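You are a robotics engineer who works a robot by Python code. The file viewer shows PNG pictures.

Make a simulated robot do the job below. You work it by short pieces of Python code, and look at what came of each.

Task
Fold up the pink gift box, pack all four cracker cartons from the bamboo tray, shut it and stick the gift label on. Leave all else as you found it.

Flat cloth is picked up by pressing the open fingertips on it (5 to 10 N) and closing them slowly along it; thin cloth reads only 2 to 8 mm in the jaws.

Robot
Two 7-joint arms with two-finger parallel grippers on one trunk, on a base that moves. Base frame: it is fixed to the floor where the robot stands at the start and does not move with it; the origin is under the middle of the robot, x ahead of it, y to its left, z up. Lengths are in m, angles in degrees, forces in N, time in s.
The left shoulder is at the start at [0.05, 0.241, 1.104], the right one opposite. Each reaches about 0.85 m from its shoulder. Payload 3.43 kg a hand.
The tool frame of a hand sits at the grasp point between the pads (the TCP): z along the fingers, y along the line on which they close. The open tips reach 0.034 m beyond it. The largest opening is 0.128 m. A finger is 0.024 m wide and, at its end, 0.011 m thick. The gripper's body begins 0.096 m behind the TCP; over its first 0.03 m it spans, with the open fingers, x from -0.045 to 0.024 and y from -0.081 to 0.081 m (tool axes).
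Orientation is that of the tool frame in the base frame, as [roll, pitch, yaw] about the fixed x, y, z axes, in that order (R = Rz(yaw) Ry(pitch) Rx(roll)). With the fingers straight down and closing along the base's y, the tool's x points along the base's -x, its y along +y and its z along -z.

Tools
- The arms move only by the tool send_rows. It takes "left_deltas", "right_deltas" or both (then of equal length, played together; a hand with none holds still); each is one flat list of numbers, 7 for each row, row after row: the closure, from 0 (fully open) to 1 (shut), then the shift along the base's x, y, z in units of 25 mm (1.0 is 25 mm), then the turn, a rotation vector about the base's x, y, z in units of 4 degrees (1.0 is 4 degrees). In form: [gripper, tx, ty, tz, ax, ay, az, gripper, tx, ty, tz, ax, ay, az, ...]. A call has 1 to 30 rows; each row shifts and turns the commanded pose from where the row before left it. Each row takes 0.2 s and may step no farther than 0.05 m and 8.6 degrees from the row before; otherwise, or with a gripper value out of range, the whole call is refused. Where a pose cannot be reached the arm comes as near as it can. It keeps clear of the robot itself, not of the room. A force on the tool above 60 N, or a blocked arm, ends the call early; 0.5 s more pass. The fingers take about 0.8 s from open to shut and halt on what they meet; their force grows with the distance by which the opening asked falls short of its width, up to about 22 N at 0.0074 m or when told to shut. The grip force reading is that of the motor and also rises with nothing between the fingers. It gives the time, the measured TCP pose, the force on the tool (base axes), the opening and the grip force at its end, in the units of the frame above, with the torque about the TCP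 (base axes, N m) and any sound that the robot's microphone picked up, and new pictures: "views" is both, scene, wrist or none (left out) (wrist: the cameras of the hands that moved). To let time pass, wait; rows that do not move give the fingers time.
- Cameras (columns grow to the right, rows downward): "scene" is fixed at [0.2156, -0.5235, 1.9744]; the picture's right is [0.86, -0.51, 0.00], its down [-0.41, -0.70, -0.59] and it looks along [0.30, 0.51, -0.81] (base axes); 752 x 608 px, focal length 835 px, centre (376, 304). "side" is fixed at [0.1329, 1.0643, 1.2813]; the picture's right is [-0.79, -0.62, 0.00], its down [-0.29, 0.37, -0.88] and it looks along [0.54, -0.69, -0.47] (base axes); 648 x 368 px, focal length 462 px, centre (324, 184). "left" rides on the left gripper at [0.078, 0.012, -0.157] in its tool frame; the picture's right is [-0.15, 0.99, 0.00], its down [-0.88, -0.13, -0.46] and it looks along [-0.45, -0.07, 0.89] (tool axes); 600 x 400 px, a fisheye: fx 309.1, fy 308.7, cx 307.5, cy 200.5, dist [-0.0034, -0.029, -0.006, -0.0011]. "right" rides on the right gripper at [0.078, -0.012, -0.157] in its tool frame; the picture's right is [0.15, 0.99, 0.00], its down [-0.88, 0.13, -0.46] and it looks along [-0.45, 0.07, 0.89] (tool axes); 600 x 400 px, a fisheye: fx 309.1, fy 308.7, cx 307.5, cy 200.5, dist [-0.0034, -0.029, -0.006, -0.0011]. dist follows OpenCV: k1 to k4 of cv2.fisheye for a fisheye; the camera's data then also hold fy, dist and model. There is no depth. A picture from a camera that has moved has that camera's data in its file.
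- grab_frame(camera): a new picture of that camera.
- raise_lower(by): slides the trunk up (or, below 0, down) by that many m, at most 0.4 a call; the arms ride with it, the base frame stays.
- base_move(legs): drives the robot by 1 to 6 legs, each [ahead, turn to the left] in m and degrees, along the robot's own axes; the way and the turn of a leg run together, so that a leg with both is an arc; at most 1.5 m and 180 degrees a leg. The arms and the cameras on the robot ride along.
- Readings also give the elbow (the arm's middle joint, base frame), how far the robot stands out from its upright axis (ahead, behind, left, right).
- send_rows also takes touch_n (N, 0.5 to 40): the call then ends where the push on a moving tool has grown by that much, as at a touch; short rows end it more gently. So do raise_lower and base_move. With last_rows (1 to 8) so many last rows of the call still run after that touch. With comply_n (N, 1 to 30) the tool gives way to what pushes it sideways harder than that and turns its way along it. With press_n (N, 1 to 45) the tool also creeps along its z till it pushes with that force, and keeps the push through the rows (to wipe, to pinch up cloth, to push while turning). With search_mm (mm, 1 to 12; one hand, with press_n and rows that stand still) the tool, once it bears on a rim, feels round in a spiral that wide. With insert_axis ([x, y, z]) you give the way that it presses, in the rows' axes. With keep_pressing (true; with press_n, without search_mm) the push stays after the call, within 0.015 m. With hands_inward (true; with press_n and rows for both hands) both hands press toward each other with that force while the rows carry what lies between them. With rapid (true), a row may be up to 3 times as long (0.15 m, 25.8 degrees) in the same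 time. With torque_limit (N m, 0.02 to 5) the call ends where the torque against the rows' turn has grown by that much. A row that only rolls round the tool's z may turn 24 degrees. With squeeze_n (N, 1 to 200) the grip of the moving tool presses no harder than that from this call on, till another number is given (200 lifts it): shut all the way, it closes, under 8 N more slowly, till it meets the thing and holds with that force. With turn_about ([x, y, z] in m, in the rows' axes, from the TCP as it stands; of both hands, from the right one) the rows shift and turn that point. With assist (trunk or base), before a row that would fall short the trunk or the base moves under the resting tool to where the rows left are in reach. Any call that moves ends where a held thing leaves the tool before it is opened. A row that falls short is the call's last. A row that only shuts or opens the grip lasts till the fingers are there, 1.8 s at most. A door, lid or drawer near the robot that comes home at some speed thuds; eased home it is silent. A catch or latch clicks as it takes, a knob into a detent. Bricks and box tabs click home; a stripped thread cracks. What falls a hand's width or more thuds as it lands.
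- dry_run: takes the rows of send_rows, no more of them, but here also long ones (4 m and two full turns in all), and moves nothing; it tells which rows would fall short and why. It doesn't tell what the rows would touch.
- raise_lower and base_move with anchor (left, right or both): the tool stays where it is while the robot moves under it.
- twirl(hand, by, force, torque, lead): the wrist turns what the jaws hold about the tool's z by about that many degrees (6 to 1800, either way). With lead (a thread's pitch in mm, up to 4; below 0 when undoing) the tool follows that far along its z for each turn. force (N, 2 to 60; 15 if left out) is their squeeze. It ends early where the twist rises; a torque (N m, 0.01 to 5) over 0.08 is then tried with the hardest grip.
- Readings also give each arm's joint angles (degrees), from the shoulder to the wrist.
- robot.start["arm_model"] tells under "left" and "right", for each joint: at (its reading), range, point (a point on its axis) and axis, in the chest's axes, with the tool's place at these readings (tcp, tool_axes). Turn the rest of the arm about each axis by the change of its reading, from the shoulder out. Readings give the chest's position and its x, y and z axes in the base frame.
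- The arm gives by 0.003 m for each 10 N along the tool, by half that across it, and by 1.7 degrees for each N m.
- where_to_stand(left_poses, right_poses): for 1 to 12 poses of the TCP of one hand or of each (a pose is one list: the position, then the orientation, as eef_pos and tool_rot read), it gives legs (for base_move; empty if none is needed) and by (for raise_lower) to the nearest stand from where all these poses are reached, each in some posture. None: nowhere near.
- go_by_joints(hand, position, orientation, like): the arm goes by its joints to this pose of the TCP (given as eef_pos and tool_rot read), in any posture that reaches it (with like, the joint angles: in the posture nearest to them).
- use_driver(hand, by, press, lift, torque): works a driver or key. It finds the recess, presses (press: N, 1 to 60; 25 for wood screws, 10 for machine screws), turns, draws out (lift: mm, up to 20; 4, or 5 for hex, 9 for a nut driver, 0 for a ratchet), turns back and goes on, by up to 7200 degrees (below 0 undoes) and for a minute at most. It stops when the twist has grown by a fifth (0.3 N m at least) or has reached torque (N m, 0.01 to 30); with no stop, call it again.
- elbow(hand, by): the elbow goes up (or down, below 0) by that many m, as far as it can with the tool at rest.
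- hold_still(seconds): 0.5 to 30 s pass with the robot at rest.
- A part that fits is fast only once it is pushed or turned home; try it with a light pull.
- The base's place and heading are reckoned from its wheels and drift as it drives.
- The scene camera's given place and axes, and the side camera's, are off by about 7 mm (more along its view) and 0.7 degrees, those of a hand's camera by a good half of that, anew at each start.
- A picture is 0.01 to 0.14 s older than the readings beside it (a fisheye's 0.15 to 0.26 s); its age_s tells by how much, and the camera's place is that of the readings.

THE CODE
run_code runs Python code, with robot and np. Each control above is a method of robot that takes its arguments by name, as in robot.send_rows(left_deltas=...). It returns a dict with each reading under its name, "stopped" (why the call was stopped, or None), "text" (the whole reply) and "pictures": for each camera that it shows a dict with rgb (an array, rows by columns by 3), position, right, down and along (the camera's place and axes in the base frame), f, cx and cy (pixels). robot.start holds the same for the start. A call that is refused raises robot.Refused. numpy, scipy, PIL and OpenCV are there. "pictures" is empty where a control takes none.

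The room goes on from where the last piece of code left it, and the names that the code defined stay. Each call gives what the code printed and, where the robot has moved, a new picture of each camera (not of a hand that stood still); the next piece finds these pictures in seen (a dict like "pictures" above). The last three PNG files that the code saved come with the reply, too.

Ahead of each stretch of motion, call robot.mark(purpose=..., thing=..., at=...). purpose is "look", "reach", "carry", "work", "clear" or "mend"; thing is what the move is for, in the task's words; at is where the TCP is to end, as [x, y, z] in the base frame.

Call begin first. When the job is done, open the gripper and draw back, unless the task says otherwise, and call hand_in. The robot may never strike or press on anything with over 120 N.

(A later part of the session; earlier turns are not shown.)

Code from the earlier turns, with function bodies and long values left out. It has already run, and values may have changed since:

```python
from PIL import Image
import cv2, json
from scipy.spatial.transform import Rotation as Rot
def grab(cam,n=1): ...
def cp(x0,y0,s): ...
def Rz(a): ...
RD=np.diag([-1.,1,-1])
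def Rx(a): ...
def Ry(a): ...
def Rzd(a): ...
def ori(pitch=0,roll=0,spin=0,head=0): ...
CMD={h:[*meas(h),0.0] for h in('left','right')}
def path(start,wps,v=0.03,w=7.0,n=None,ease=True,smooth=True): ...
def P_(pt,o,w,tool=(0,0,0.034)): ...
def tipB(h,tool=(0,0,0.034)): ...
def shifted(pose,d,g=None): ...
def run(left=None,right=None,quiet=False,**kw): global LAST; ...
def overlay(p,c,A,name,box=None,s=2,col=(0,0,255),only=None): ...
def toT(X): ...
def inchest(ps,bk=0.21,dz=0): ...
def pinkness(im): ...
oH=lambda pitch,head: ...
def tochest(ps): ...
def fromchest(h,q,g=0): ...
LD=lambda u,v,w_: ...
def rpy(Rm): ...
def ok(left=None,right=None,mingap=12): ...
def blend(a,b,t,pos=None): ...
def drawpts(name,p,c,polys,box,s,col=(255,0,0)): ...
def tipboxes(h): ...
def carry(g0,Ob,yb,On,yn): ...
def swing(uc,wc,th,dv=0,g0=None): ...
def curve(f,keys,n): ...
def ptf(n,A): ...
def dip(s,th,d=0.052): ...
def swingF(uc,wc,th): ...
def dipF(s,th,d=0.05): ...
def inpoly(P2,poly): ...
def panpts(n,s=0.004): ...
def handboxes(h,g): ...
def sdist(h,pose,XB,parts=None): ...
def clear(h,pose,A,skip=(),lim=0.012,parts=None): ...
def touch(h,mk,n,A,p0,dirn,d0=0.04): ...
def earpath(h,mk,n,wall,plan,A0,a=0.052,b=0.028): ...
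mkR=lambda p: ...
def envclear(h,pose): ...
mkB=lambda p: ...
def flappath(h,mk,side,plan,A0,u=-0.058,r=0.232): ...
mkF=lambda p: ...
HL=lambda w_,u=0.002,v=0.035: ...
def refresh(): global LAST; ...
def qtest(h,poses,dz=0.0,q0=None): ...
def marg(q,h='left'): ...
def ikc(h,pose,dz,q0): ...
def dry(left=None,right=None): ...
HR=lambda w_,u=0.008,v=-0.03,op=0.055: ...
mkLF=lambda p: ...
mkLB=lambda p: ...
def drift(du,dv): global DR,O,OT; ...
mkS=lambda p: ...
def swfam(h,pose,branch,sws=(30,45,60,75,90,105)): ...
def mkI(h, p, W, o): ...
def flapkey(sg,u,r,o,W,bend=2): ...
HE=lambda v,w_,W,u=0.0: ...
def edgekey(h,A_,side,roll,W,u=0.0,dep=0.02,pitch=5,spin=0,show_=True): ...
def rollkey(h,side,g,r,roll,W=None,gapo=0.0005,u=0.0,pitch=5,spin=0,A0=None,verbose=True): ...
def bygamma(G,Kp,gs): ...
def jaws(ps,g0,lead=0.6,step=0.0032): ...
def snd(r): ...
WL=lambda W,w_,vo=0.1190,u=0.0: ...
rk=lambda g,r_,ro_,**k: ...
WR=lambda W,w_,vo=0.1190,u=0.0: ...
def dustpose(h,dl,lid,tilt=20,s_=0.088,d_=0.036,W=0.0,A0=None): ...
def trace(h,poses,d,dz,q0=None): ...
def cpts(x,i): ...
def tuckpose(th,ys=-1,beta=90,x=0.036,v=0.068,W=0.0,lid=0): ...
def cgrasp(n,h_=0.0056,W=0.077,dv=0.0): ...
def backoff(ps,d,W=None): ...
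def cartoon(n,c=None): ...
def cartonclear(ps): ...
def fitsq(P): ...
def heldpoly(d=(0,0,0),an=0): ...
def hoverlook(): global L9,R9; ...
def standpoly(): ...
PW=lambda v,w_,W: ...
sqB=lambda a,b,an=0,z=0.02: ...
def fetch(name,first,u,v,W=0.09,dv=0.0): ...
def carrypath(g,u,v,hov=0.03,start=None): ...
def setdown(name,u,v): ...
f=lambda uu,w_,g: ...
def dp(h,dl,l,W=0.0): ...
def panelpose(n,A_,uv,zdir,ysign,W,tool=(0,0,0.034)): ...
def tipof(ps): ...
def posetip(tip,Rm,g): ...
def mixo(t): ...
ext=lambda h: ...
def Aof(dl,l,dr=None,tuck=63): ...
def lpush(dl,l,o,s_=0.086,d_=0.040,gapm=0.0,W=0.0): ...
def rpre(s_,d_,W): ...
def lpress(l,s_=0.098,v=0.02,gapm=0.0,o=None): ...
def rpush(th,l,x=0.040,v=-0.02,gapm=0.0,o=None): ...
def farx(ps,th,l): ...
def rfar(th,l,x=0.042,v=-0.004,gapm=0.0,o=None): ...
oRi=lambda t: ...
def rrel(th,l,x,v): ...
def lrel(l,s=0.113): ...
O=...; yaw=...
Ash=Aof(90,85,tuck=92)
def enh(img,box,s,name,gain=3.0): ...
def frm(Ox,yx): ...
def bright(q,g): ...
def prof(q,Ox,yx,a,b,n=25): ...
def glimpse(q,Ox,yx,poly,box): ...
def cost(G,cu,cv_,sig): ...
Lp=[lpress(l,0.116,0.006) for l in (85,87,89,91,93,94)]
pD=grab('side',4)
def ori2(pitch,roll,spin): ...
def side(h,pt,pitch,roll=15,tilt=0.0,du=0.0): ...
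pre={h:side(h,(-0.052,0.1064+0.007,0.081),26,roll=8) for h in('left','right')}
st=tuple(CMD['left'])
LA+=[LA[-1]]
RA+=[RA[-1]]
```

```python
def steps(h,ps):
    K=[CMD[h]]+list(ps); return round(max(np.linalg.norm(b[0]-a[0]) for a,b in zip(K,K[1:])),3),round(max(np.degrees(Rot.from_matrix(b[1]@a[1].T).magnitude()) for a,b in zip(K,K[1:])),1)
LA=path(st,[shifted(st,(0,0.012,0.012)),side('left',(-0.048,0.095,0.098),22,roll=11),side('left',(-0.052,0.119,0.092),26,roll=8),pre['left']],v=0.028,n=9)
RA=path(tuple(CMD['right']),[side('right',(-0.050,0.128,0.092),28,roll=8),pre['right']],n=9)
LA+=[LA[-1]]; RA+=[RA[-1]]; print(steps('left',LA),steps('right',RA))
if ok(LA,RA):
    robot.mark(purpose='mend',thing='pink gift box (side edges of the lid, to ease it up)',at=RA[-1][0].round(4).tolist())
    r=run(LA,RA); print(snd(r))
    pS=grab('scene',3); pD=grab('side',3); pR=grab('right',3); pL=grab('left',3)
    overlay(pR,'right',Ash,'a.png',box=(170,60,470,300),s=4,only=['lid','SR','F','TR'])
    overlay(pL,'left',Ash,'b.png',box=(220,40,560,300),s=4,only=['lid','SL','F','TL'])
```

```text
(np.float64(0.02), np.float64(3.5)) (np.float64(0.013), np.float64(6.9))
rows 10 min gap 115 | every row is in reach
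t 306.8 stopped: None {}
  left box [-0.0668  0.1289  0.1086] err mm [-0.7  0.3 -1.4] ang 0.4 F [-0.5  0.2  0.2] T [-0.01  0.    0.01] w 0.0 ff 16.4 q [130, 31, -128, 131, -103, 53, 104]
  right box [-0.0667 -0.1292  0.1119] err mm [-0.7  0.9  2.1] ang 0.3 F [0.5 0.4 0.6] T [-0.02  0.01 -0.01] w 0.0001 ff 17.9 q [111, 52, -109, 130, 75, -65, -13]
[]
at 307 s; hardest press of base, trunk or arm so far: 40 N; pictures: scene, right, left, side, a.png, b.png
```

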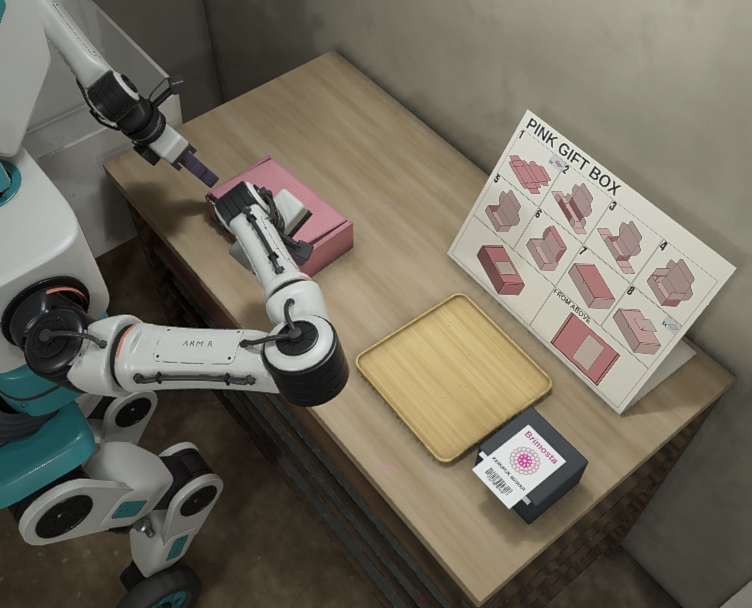

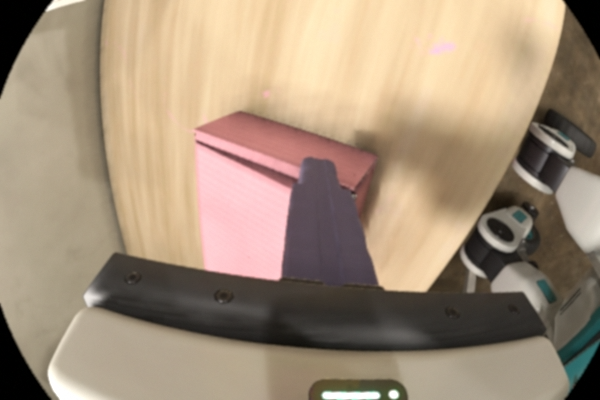

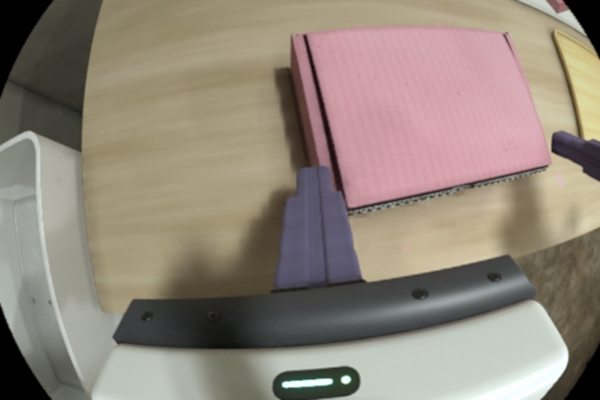

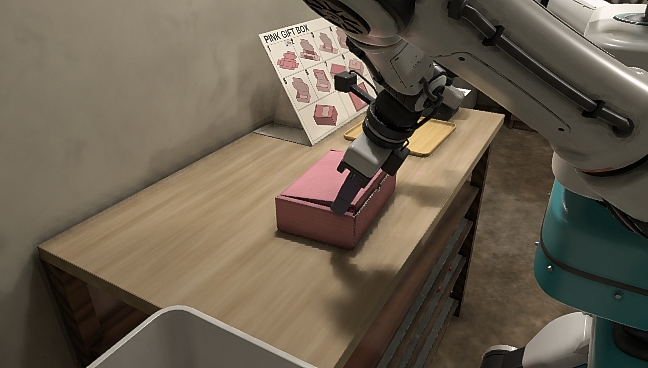

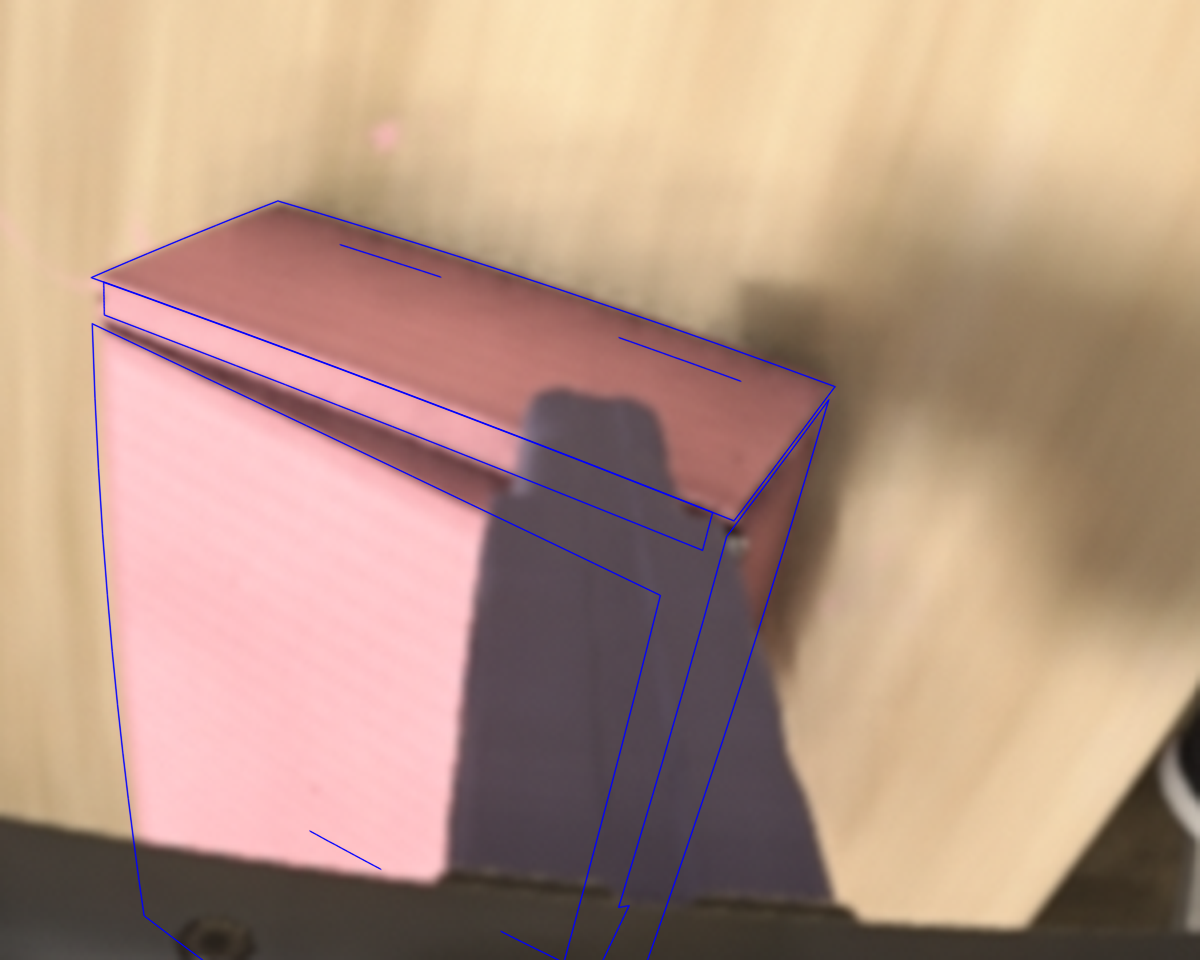

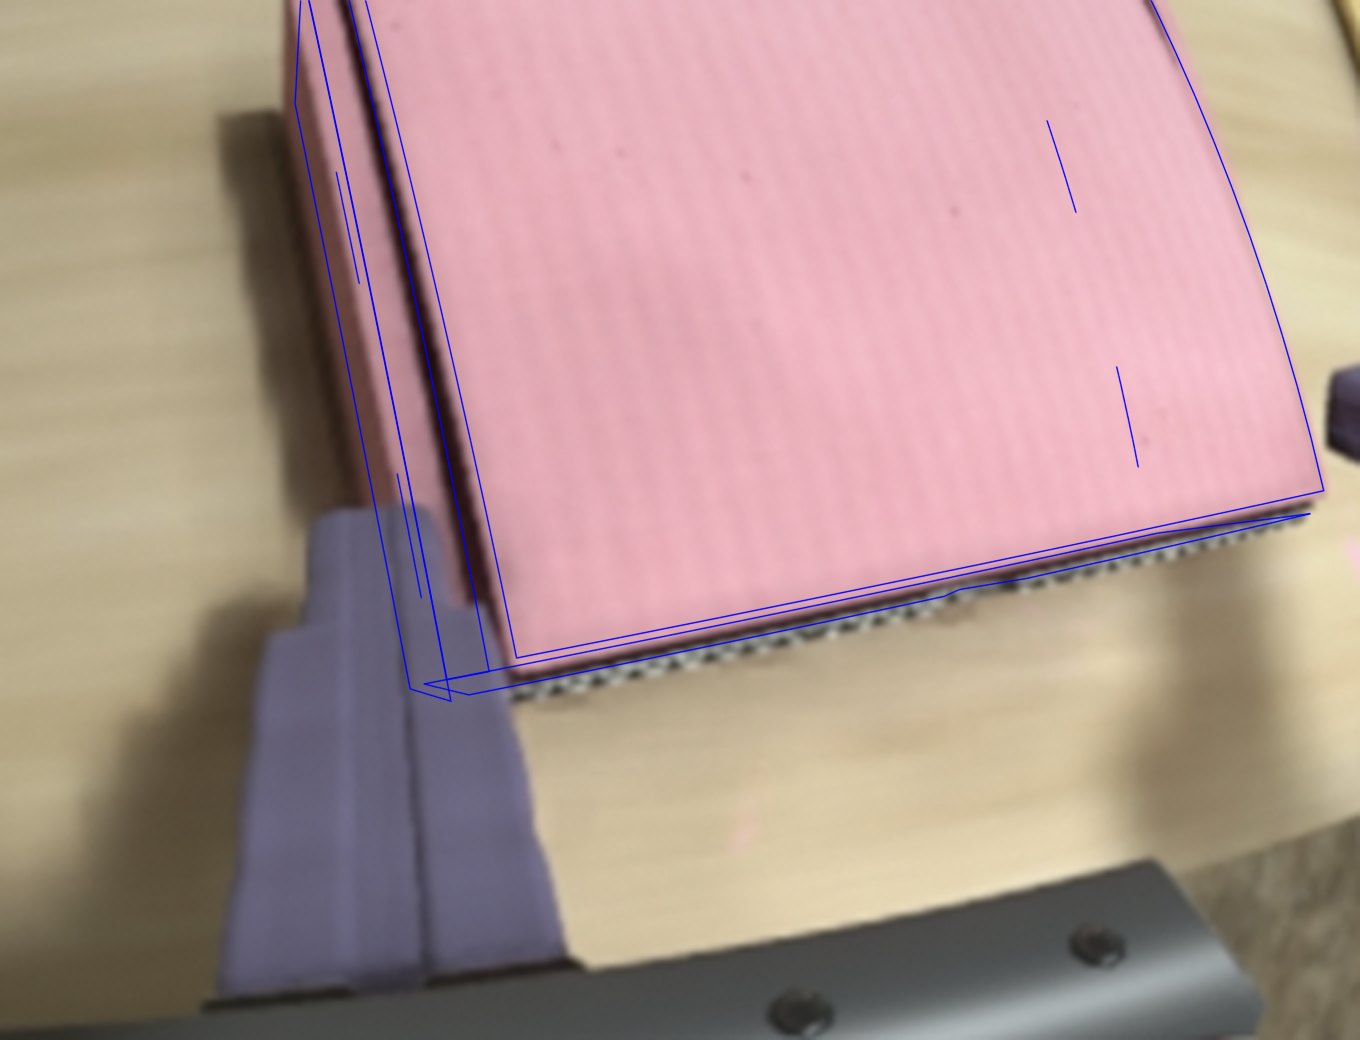

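```python
def mf(r): return {h:(np.array(r[h+'_mean force'])@Rz(yaw)).round(1).tolist() for h in('left','right') if h+'_mean force' in r}
def lidp(h,v,up=0.0): return side(h,(-0.052+up*0.15,v,(0.081 if h=='left' else 0.079)+up),26,roll=8)
vs=[0.109,0.105,0.103,0.103,0.103]
robot.mark(purpose='mend',thing='pink gift box (ease the lid up off the carton)',at=lidp('right',0.103,0.015)[0].round(4).tolist())
r=run([lidp('left',v) for v in vs],[lidp('right',v) for v in vs]); F_=mf(r); print(F_)
if F_['left'][1]>2.2 and F_['right'][1]<-2.2:
    ups=[0.003,0.008,0.013,0.015,0.015,0.015]
    r=run([lidp('left',0.103,u) for u in ups],[lidp('right',0.103,u) for u in ups]); print(mf(r),snd(r))
pD=grab('side',3); overlay(pD,'side',Aof(90,79,tuck=95),'b.png',box=(255,125,415,265),s=7,only=['lid','SL','F'])
```

```text
t 307.9 stopped: None {}
  left box [-0.0655  0.119   0.1084] err mm [ 0.6  0.8 -1.6] ang 0.7 F [-0.6  5.1  0.4] T [0.16 0.04 0.02] w 0.0 ff 16.1 q [129, 29, -127, 130, -103, 54, 105]
  right box [-0.0652 -0.1226  0.1092] err mm [ 0.9 -3.   1.4] ang 0.5 F [-0.3 -6.3  0.1] T [-0.18  0.04 -0.04] w 0.0001 ff 16.9 q [110, 50, -109, 130, 74, -66, -11]
{'left': [-0.8, 5.8, 1.4], 'right': [-0.4, -5.9, 0.2]}
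t 309.3 stopped: None {}
  left box [-0.0658  0.1209  0.1225] err mm [-1.9  2.7 -2.5] ang 0.5 F [ 1.3  3.9 -1. ] T [0.12 0.04 0.02] w 0.0 ff 16.5 q [131, 30, -126, 129, -99, 54, 102]
  right box [-0.064  -0.1221  0.1244] err mm [-0.2 -2.5  1.6] ang 0.5 F [ 0.2 -4.7  0.5] T [-0.16  0.02 -0.03] w 0.0001 ff 17.4 q [112, 50, -107, 129, 77, -67, -13]
{'left': [-0.2, 4.0, -1.4], 'right': [-0.0, -4.5, -0.3]} []
at 309 s; hardest press of base, trunk or arm so far: 40 N; pictures: scene, right, left, side, b.png
```

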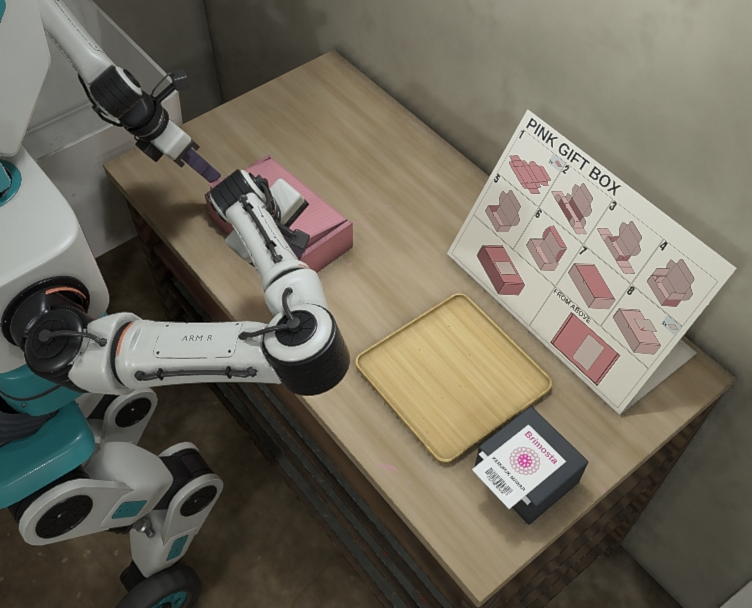

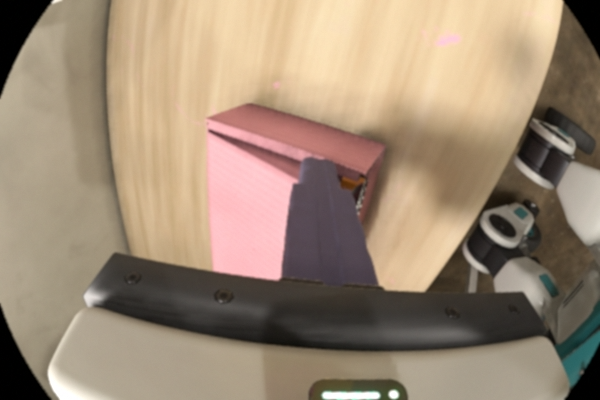

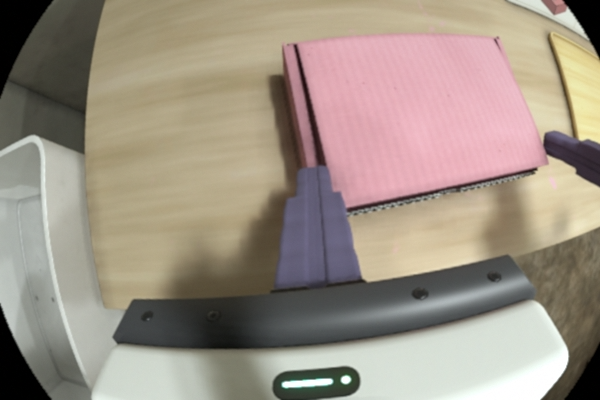

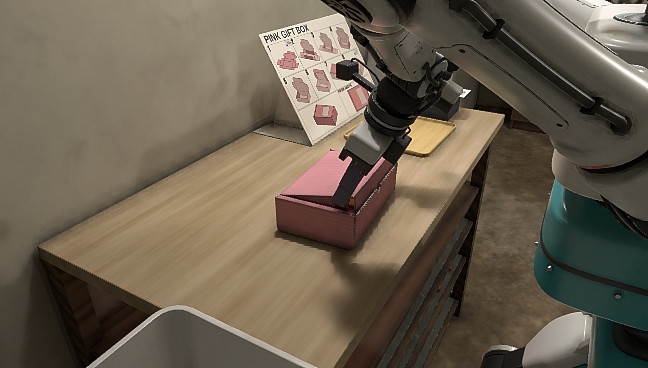

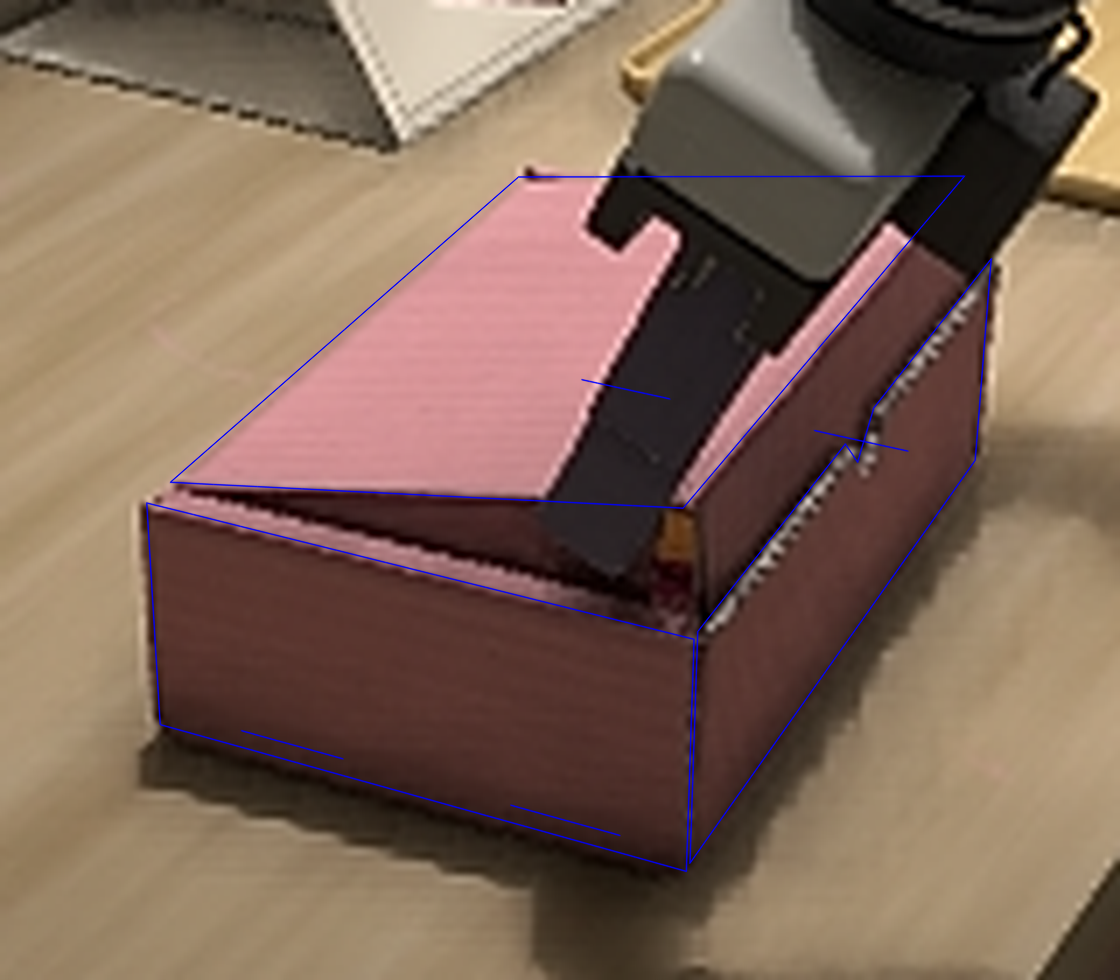

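```python
A79=Aof(90,79,tuck=95)
def wallp(h,v,w=0.038,**k): return side(h,(-0.048,v,w-(0.002 if h=='right' else 0)),26,roll=17,**k)
P={}
for h in('left','right'):
    st=tuple(CMD[h])
    P[h]=path(st,[lidp(h,0.112,0.014),side(h,(-0.050,0.128,0.080),26,roll=12),wallp(h,0.128,0.045),wallp(h,0.122)],v=0.022)
    P[h]+=[wallp(h,v) for v in(0.116,0.1132,0.1132,0.1132)]
    print(h,steps(h,P[h]),[clear(h,p,A79,lim=0.004) for p in P[h][:-4]])
if ok(P['left'],P['right']):
    robot.mark(purpose='mend',thing='pink gift box (take it by its side walls)',at=P['right'][-1][0].round(4).tolist())
    r=run(P['left'],P['right']); print(mf(r),snd(r))
pD=grab('side',3); overlay(pD,'side',A79,'b.png',box=(255,125,415,265),s=7,only=['lid','SL','F'])
pR0=grab('right',8); pL0=grab('left',8)
Image.fromarray(np.hstack([np.array(enh(pR0['rgb'],(300,150,420,270),5,'',1.6)),np.array(enh(pL0['rgb'],(300,130,420,250),5,'',1.6))])).save('a.png')
```

```text
left (np.float64(0.017), np.float64(2.7)) [{'dL': (2, 'f+')}, {}, {}, {}, {}, {}]
right (np.float64(0.017), np.float64(2.7)) [{'dR': (2, 'f+')}, {}, {}, {}, {}, {}]
rows 10 min gap 167 | every row is in reach
t 311.3 stopped: None {}
  left box [-0.0606  0.1354  0.0627] err mm [ 0.3  2.2 -1.8] ang 0.7 F [-0.9  5.8  1.2] T [ 0.14 -0.02  0.07] w 0.0 ff 16.3 q [113, 44, -124, 132, -120, 51, 100]
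  right box [-0.0606 -0.1369  0.0612] err mm [ 0.1 -2.3 -0.9] ang 0.8 F [ 0.9 -5.6  0.1] T [-0.2  -0.03 -0.07] w 0.0001 ff 17.7 q [101, 59, -111, 128, 69, -52, -21]
{'left': [-0.8, 6.0, 1.9], 'right': [0.0, -6.8, 0.5]} []
at 311 s; hardest press of base, trunk or arm so far: 40 N; pictures: scene, right, left, side, b.png, a.png
```

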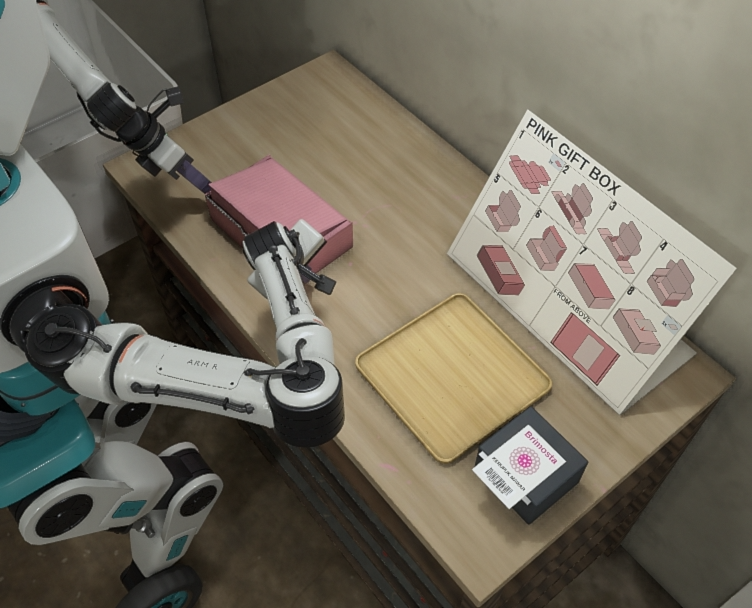

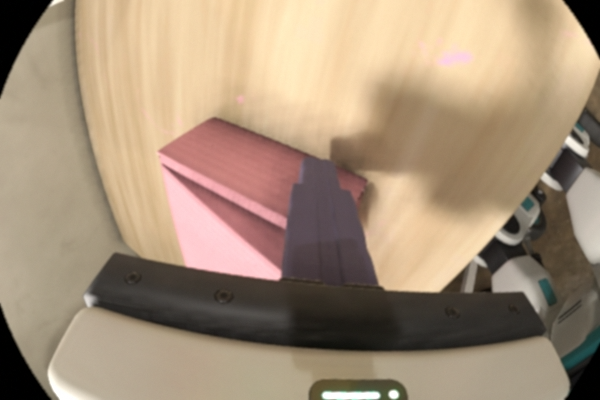

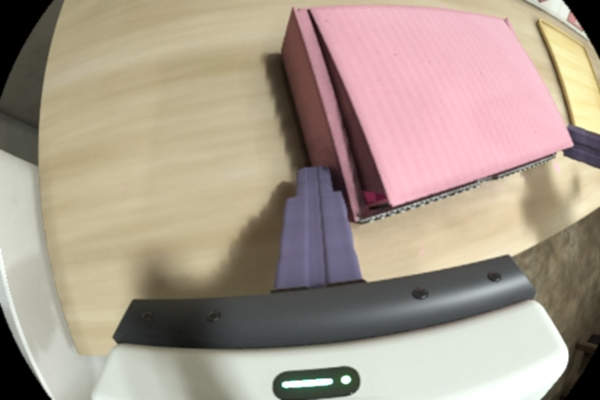

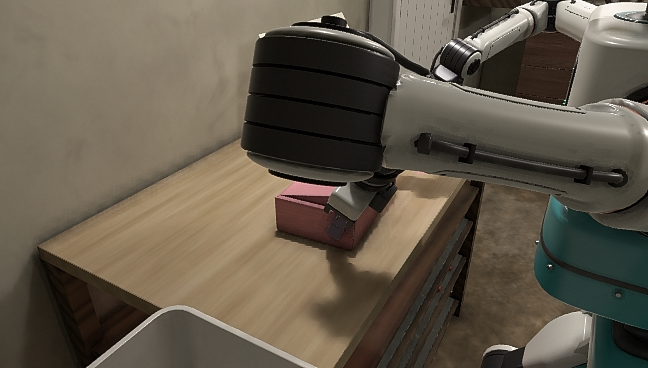

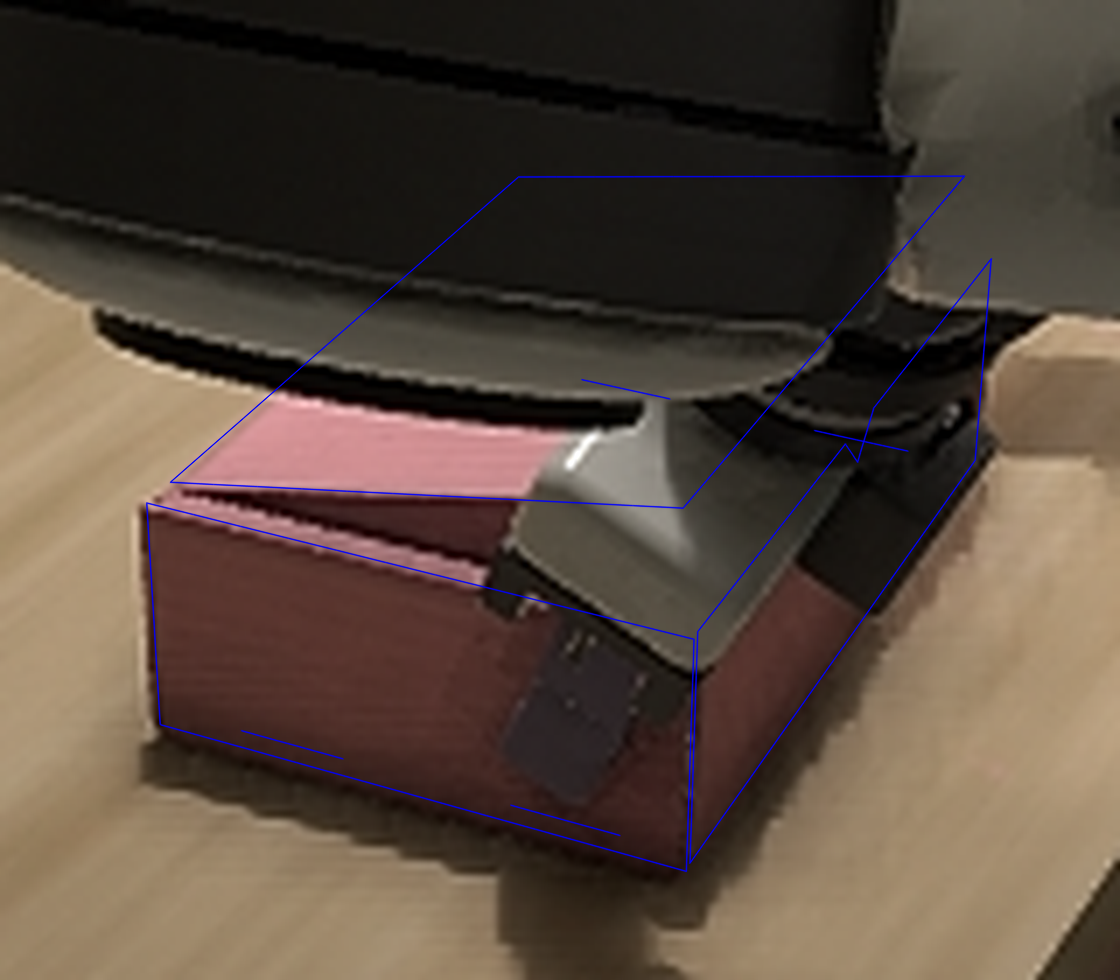

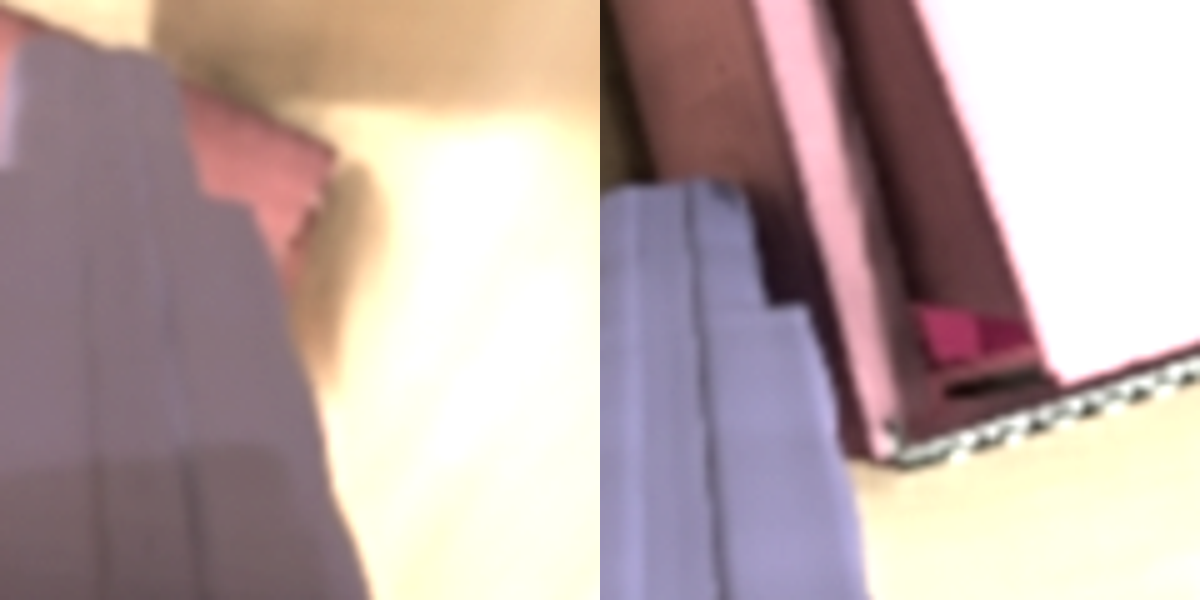

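```python
ts=[2,6,12,18,24,30,36,41,45,47,47,47]
P={h:[wallp(h,0.1128,tilt=t) for t in ts] for h in('left','right')}
print(steps('left',P['left']),steps('right',P['right']))
if ok(P['left'],P['right']):
    robot.mark(purpose='mend',thing='pink gift box (tilt it so the cartons slide back)',at=P['right'][-1][0].round(4).tolist())
    r=run(P['left'],P['right']); print(mf(r),snd(r))
pL=grab('left',8)
Image.fromarray(np.hstack([np.array(enh(pL0['rgb'],(345,170,405,230),10,'',2.0)),np.array(enh(pL['rgb'],(345,170,405,230),10,'',2.0))])).save('a.png')
```

```text
(np.float64(0.016), np.float64(6.0)) (np.float64(0.016), np.float64(6.0))
rows 12 min gap 216 | every row is in reach
t 314.0 stopped: None {}
  left box [0.0325 0.1364 0.1391] err mm [ 0.5  3.6 -4.1] ang 0.7 F [-0.1  5.9 -2.5] T [ 0.22 -0.04 -0.08] w 0.0 ff 16.0 q [104, 22, -109, 60, -47, 91, 40]
  right box [ 0.0297 -0.1379  0.1421] err mm [-0.7 -3.7  0.7] ang 0.3 F [-0.4 -5.4  0.7] T [-0.21 -0.02  0.1 ] w 0.0001 ff 17.6 q [99, 21, -102, 49, 126, -102, -61]
{'left': [-0.1, 6.6, -1.0], 'right': [0.4, -6.4, 0.0]} []
at 314 s; hardest press of base, trunk or arm so far: 40 N; pictures: scene, right, left, side, a.png
```

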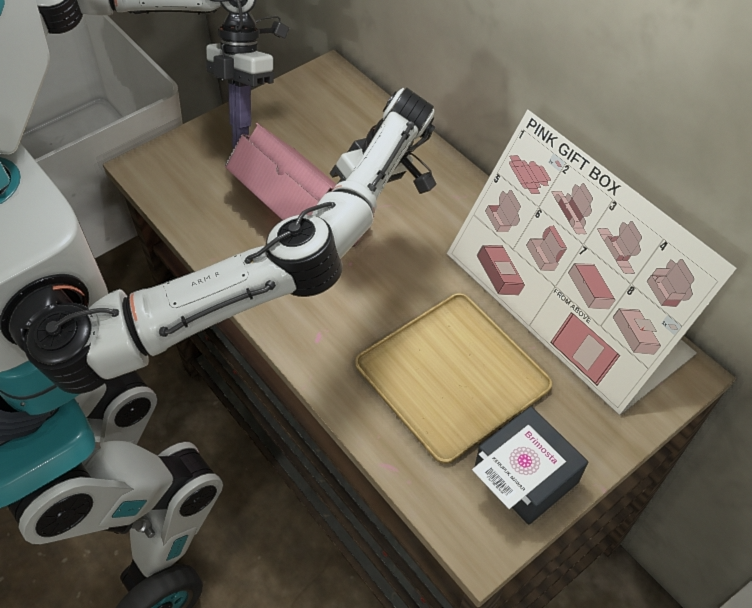

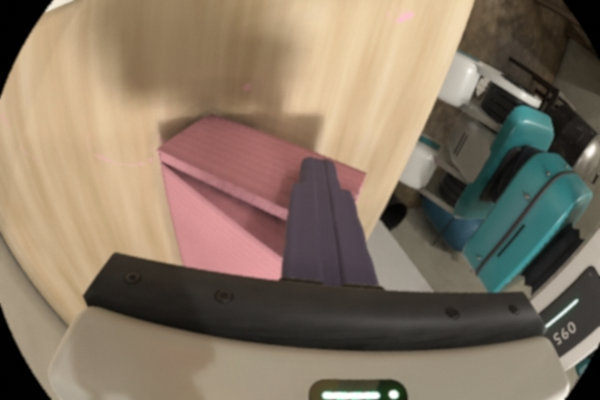

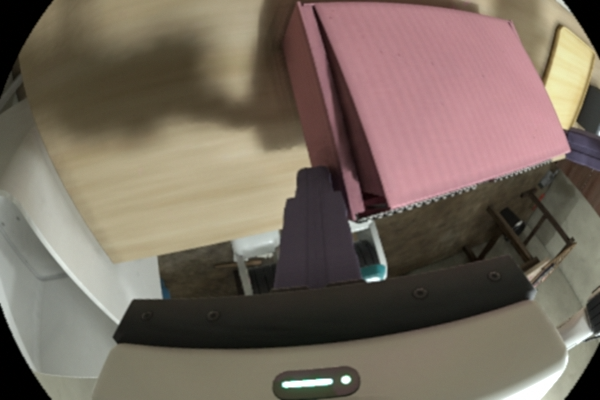

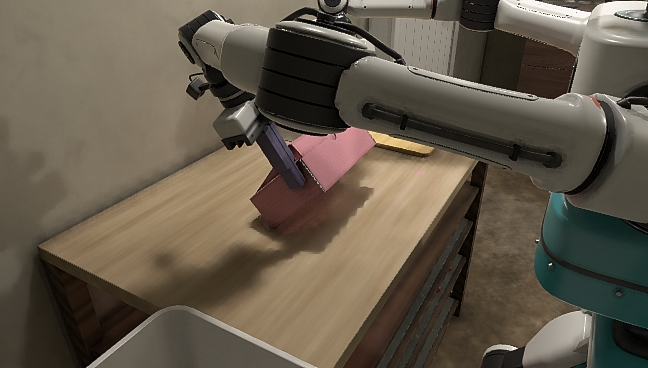

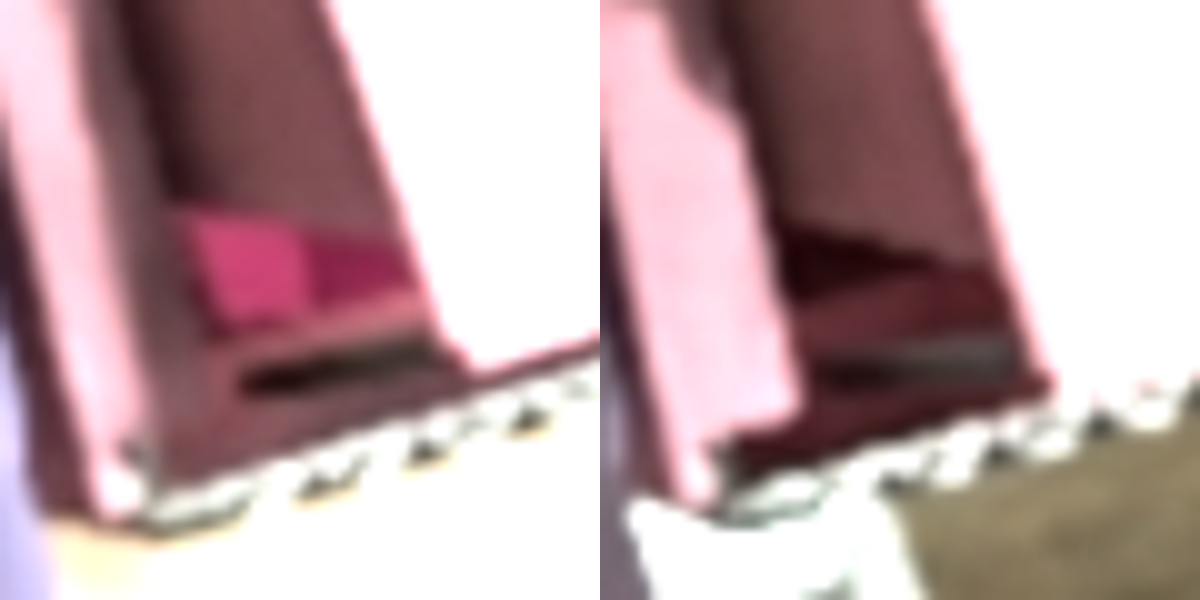

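```python
pL=grab('left',24)
Image.fromarray(np.hstack([np.array(enh(pL0['rgb'],(355,182,395,222),15,'',2.0)),np.array(enh(pL['rgb'],(355,182,395,222),15,'',4.5))])).save('a.png')
```

```text
at 314 s; hardest press of base, trunk or arm so far: 40 N; pictures: a.png
```

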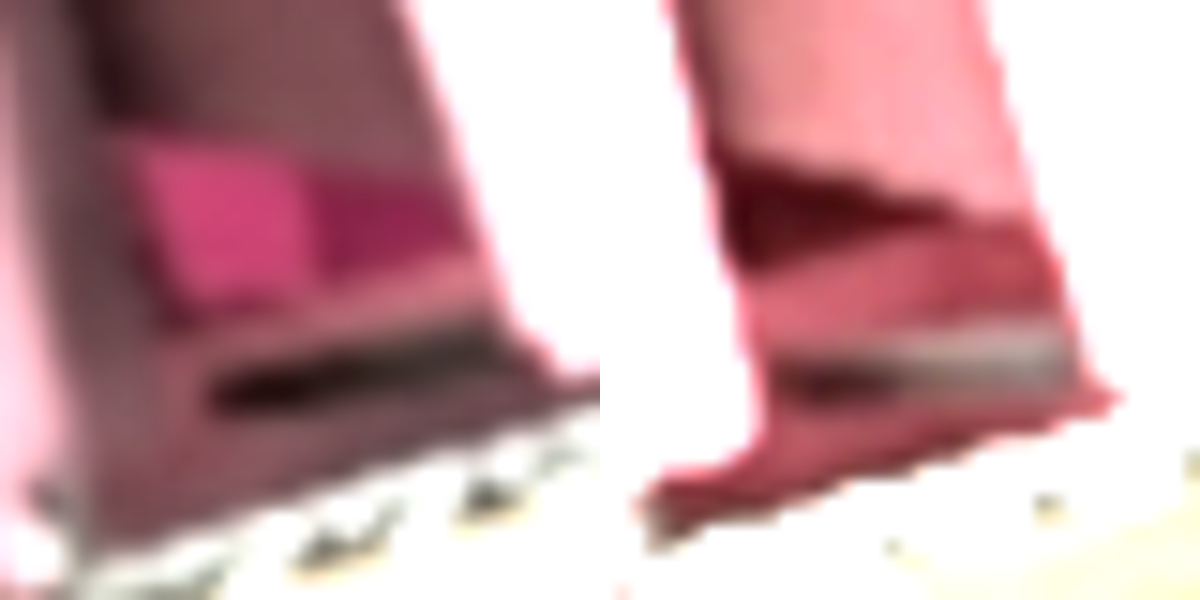

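```python
def avg(cam,n):
    acc=0
    for i in range(n): acc=acc+robot.grab_frame(camera=cam)['pictures'][cam]['rgb'].astype(float)
    return acc/n
I=avg('left',24); I0=pL0['rgb'].astype(float)
def px(I,x,y):
    c=cp(355,182,15)(x,y); v=cv2.getRectSubPix(I.astype(np.float32),(1,1),(float(c[0]),float(c[1])))[0,0]; return v.round(1).tolist(),(v[1:]/v[0]).round(2).tolist()
print('before side',px(I0,230,220),'top',px(I0,390,220),'wall',px(I0,400,295),'floor?',px(I0,150,290))
for p in((165,200),(190,215),(230,210),(165,245),(280,210)): print('now triangle',p,px(I,*p))
print('now wall',px(I,220,300),px(I,380,270),'flap',px(I,250,100))
```

```text
before side ([103.5, 34.0, 58.70000076293945], [0.33000001311302185, 0.5699999928474426]) top ([71.4000015258789, 19.200000762939453, 38.599998474121094], [0.27000001072883606, 0.5400000214576721]) wall ([96.4000015258789, 53.0, 60.400001525878906], [0.550000011920929, 0.6299999952316284]) floor? ([47.5, 22.899999618530273, 28.100000381469727], [0.47999998927116394, 0.5899999737739563])
now triangle (165, 200) ([16.700000762939453, 3.4000000953674316, 4.599999904632568], [0.20000000298023224, 0.27000001072883606])
now triangle (190, 215) ([18.100000381469727, 4.5, 5.699999809265137], [0.25, 0.3100000023841858])
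now triangle (230, 210) ([16.899999618530273, 3.0999999046325684, 4.199999809265137], [0.1899999976158142, 0.25])
now triangle (165, 245) ([19.200000762939453, 4.5, 5.800000190734863], [0.23000000417232513, 0.30000001192092896])
now triangle (280, 210) ([22.100000381469727, 6.0, 7.099999904632568], [0.27000001072883606, 0.3199999928474426])
now wall ([46.599998474121094, 22.399999618530273, 25.200000762939453], [0.47999998927116394, 0.5400000214576721]) ([40.20000076293945, 16.5, 19.200000762939453], [0.4099999964237213, 0.47999998927116394]) flap ([59.29999923706055, 36.29999923706055, 37.5], [0.6100000143051147, 0.6299999952316284])
at 314 s; hardest press of base, trunk or arm so far: 40 N; pictures: none, as the robot has not moved
```

```python
seq=[(45,.002),(40,.008),(34,.016),(28,.025),(22,.034),(16,.042),(10,.049),(5,.054),(2,.056),(0,.056),(0,.056),(0,.056)]
P={h:[wallp(h,0.1128,tilt=t,du=d) for t,d in seq] for h in('left','right')}
print(steps('left',P['left']),steps('right',P['right']))
if ok(P['left'],P['right']):
    robot.mark(purpose='carry',thing='pink gift box (set it down level)',at=P['right'][-1][0].round(4).tolist())
    r=run(P['left'],P['right']); print(mf(r),snd(r))
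    O=O+Rz(yaw)@np.array([0.056,0,0])
pL=grab('left',12); pD=grab('side',3); pS=grab('scene',3)
Image.fromarray(np.hstack([np.array(enh(pL0['rgb'],(345,170,405,230),10,'',2.0)),np.array(enh(pL['rgb'],(345,170,405,230),10,'',2.0))])).save('a.png')
overlay(pS,'scene',A79,'c.png',box=(210,120,400,290),s=5,only=['lid','SR','F','SL'])
```

```text
(np.float64(0.013), np.float64(6.0)) (np.float64(0.013), np.float64(6.0))
rows 12 min gap 216 | every row is in reach
t 316.5 stopped: None {}
  left box [-0.003   0.1356  0.0649] err mm [1.9 2.9 0.4] ang 0.5 F [0.9 7.9 4.7] T [ 0.1  -0.06  0.08] w 0.0 ff 16.2 q [113, 41, -124, 120, -113, 46, 90]
  right box [-0.0046 -0.1372  0.0618] err mm [ 0.1 -3.  -0.3] ang 0.5 F [ 0.4 -7.3  0.3] T [-0.17  0.04 -0.09] w 0.0001 ff 17.0 q [102, 53, -112, 116, 75, -48, -28]
{'left': [1.4, 7.6, 5.3], 'right': [-0.3, -7.8, 0.0]} []
at 317 s; hardest press of base, trunk or arm so far: 40 N; pictures: scene, right, left, side, a.png, c.png
```

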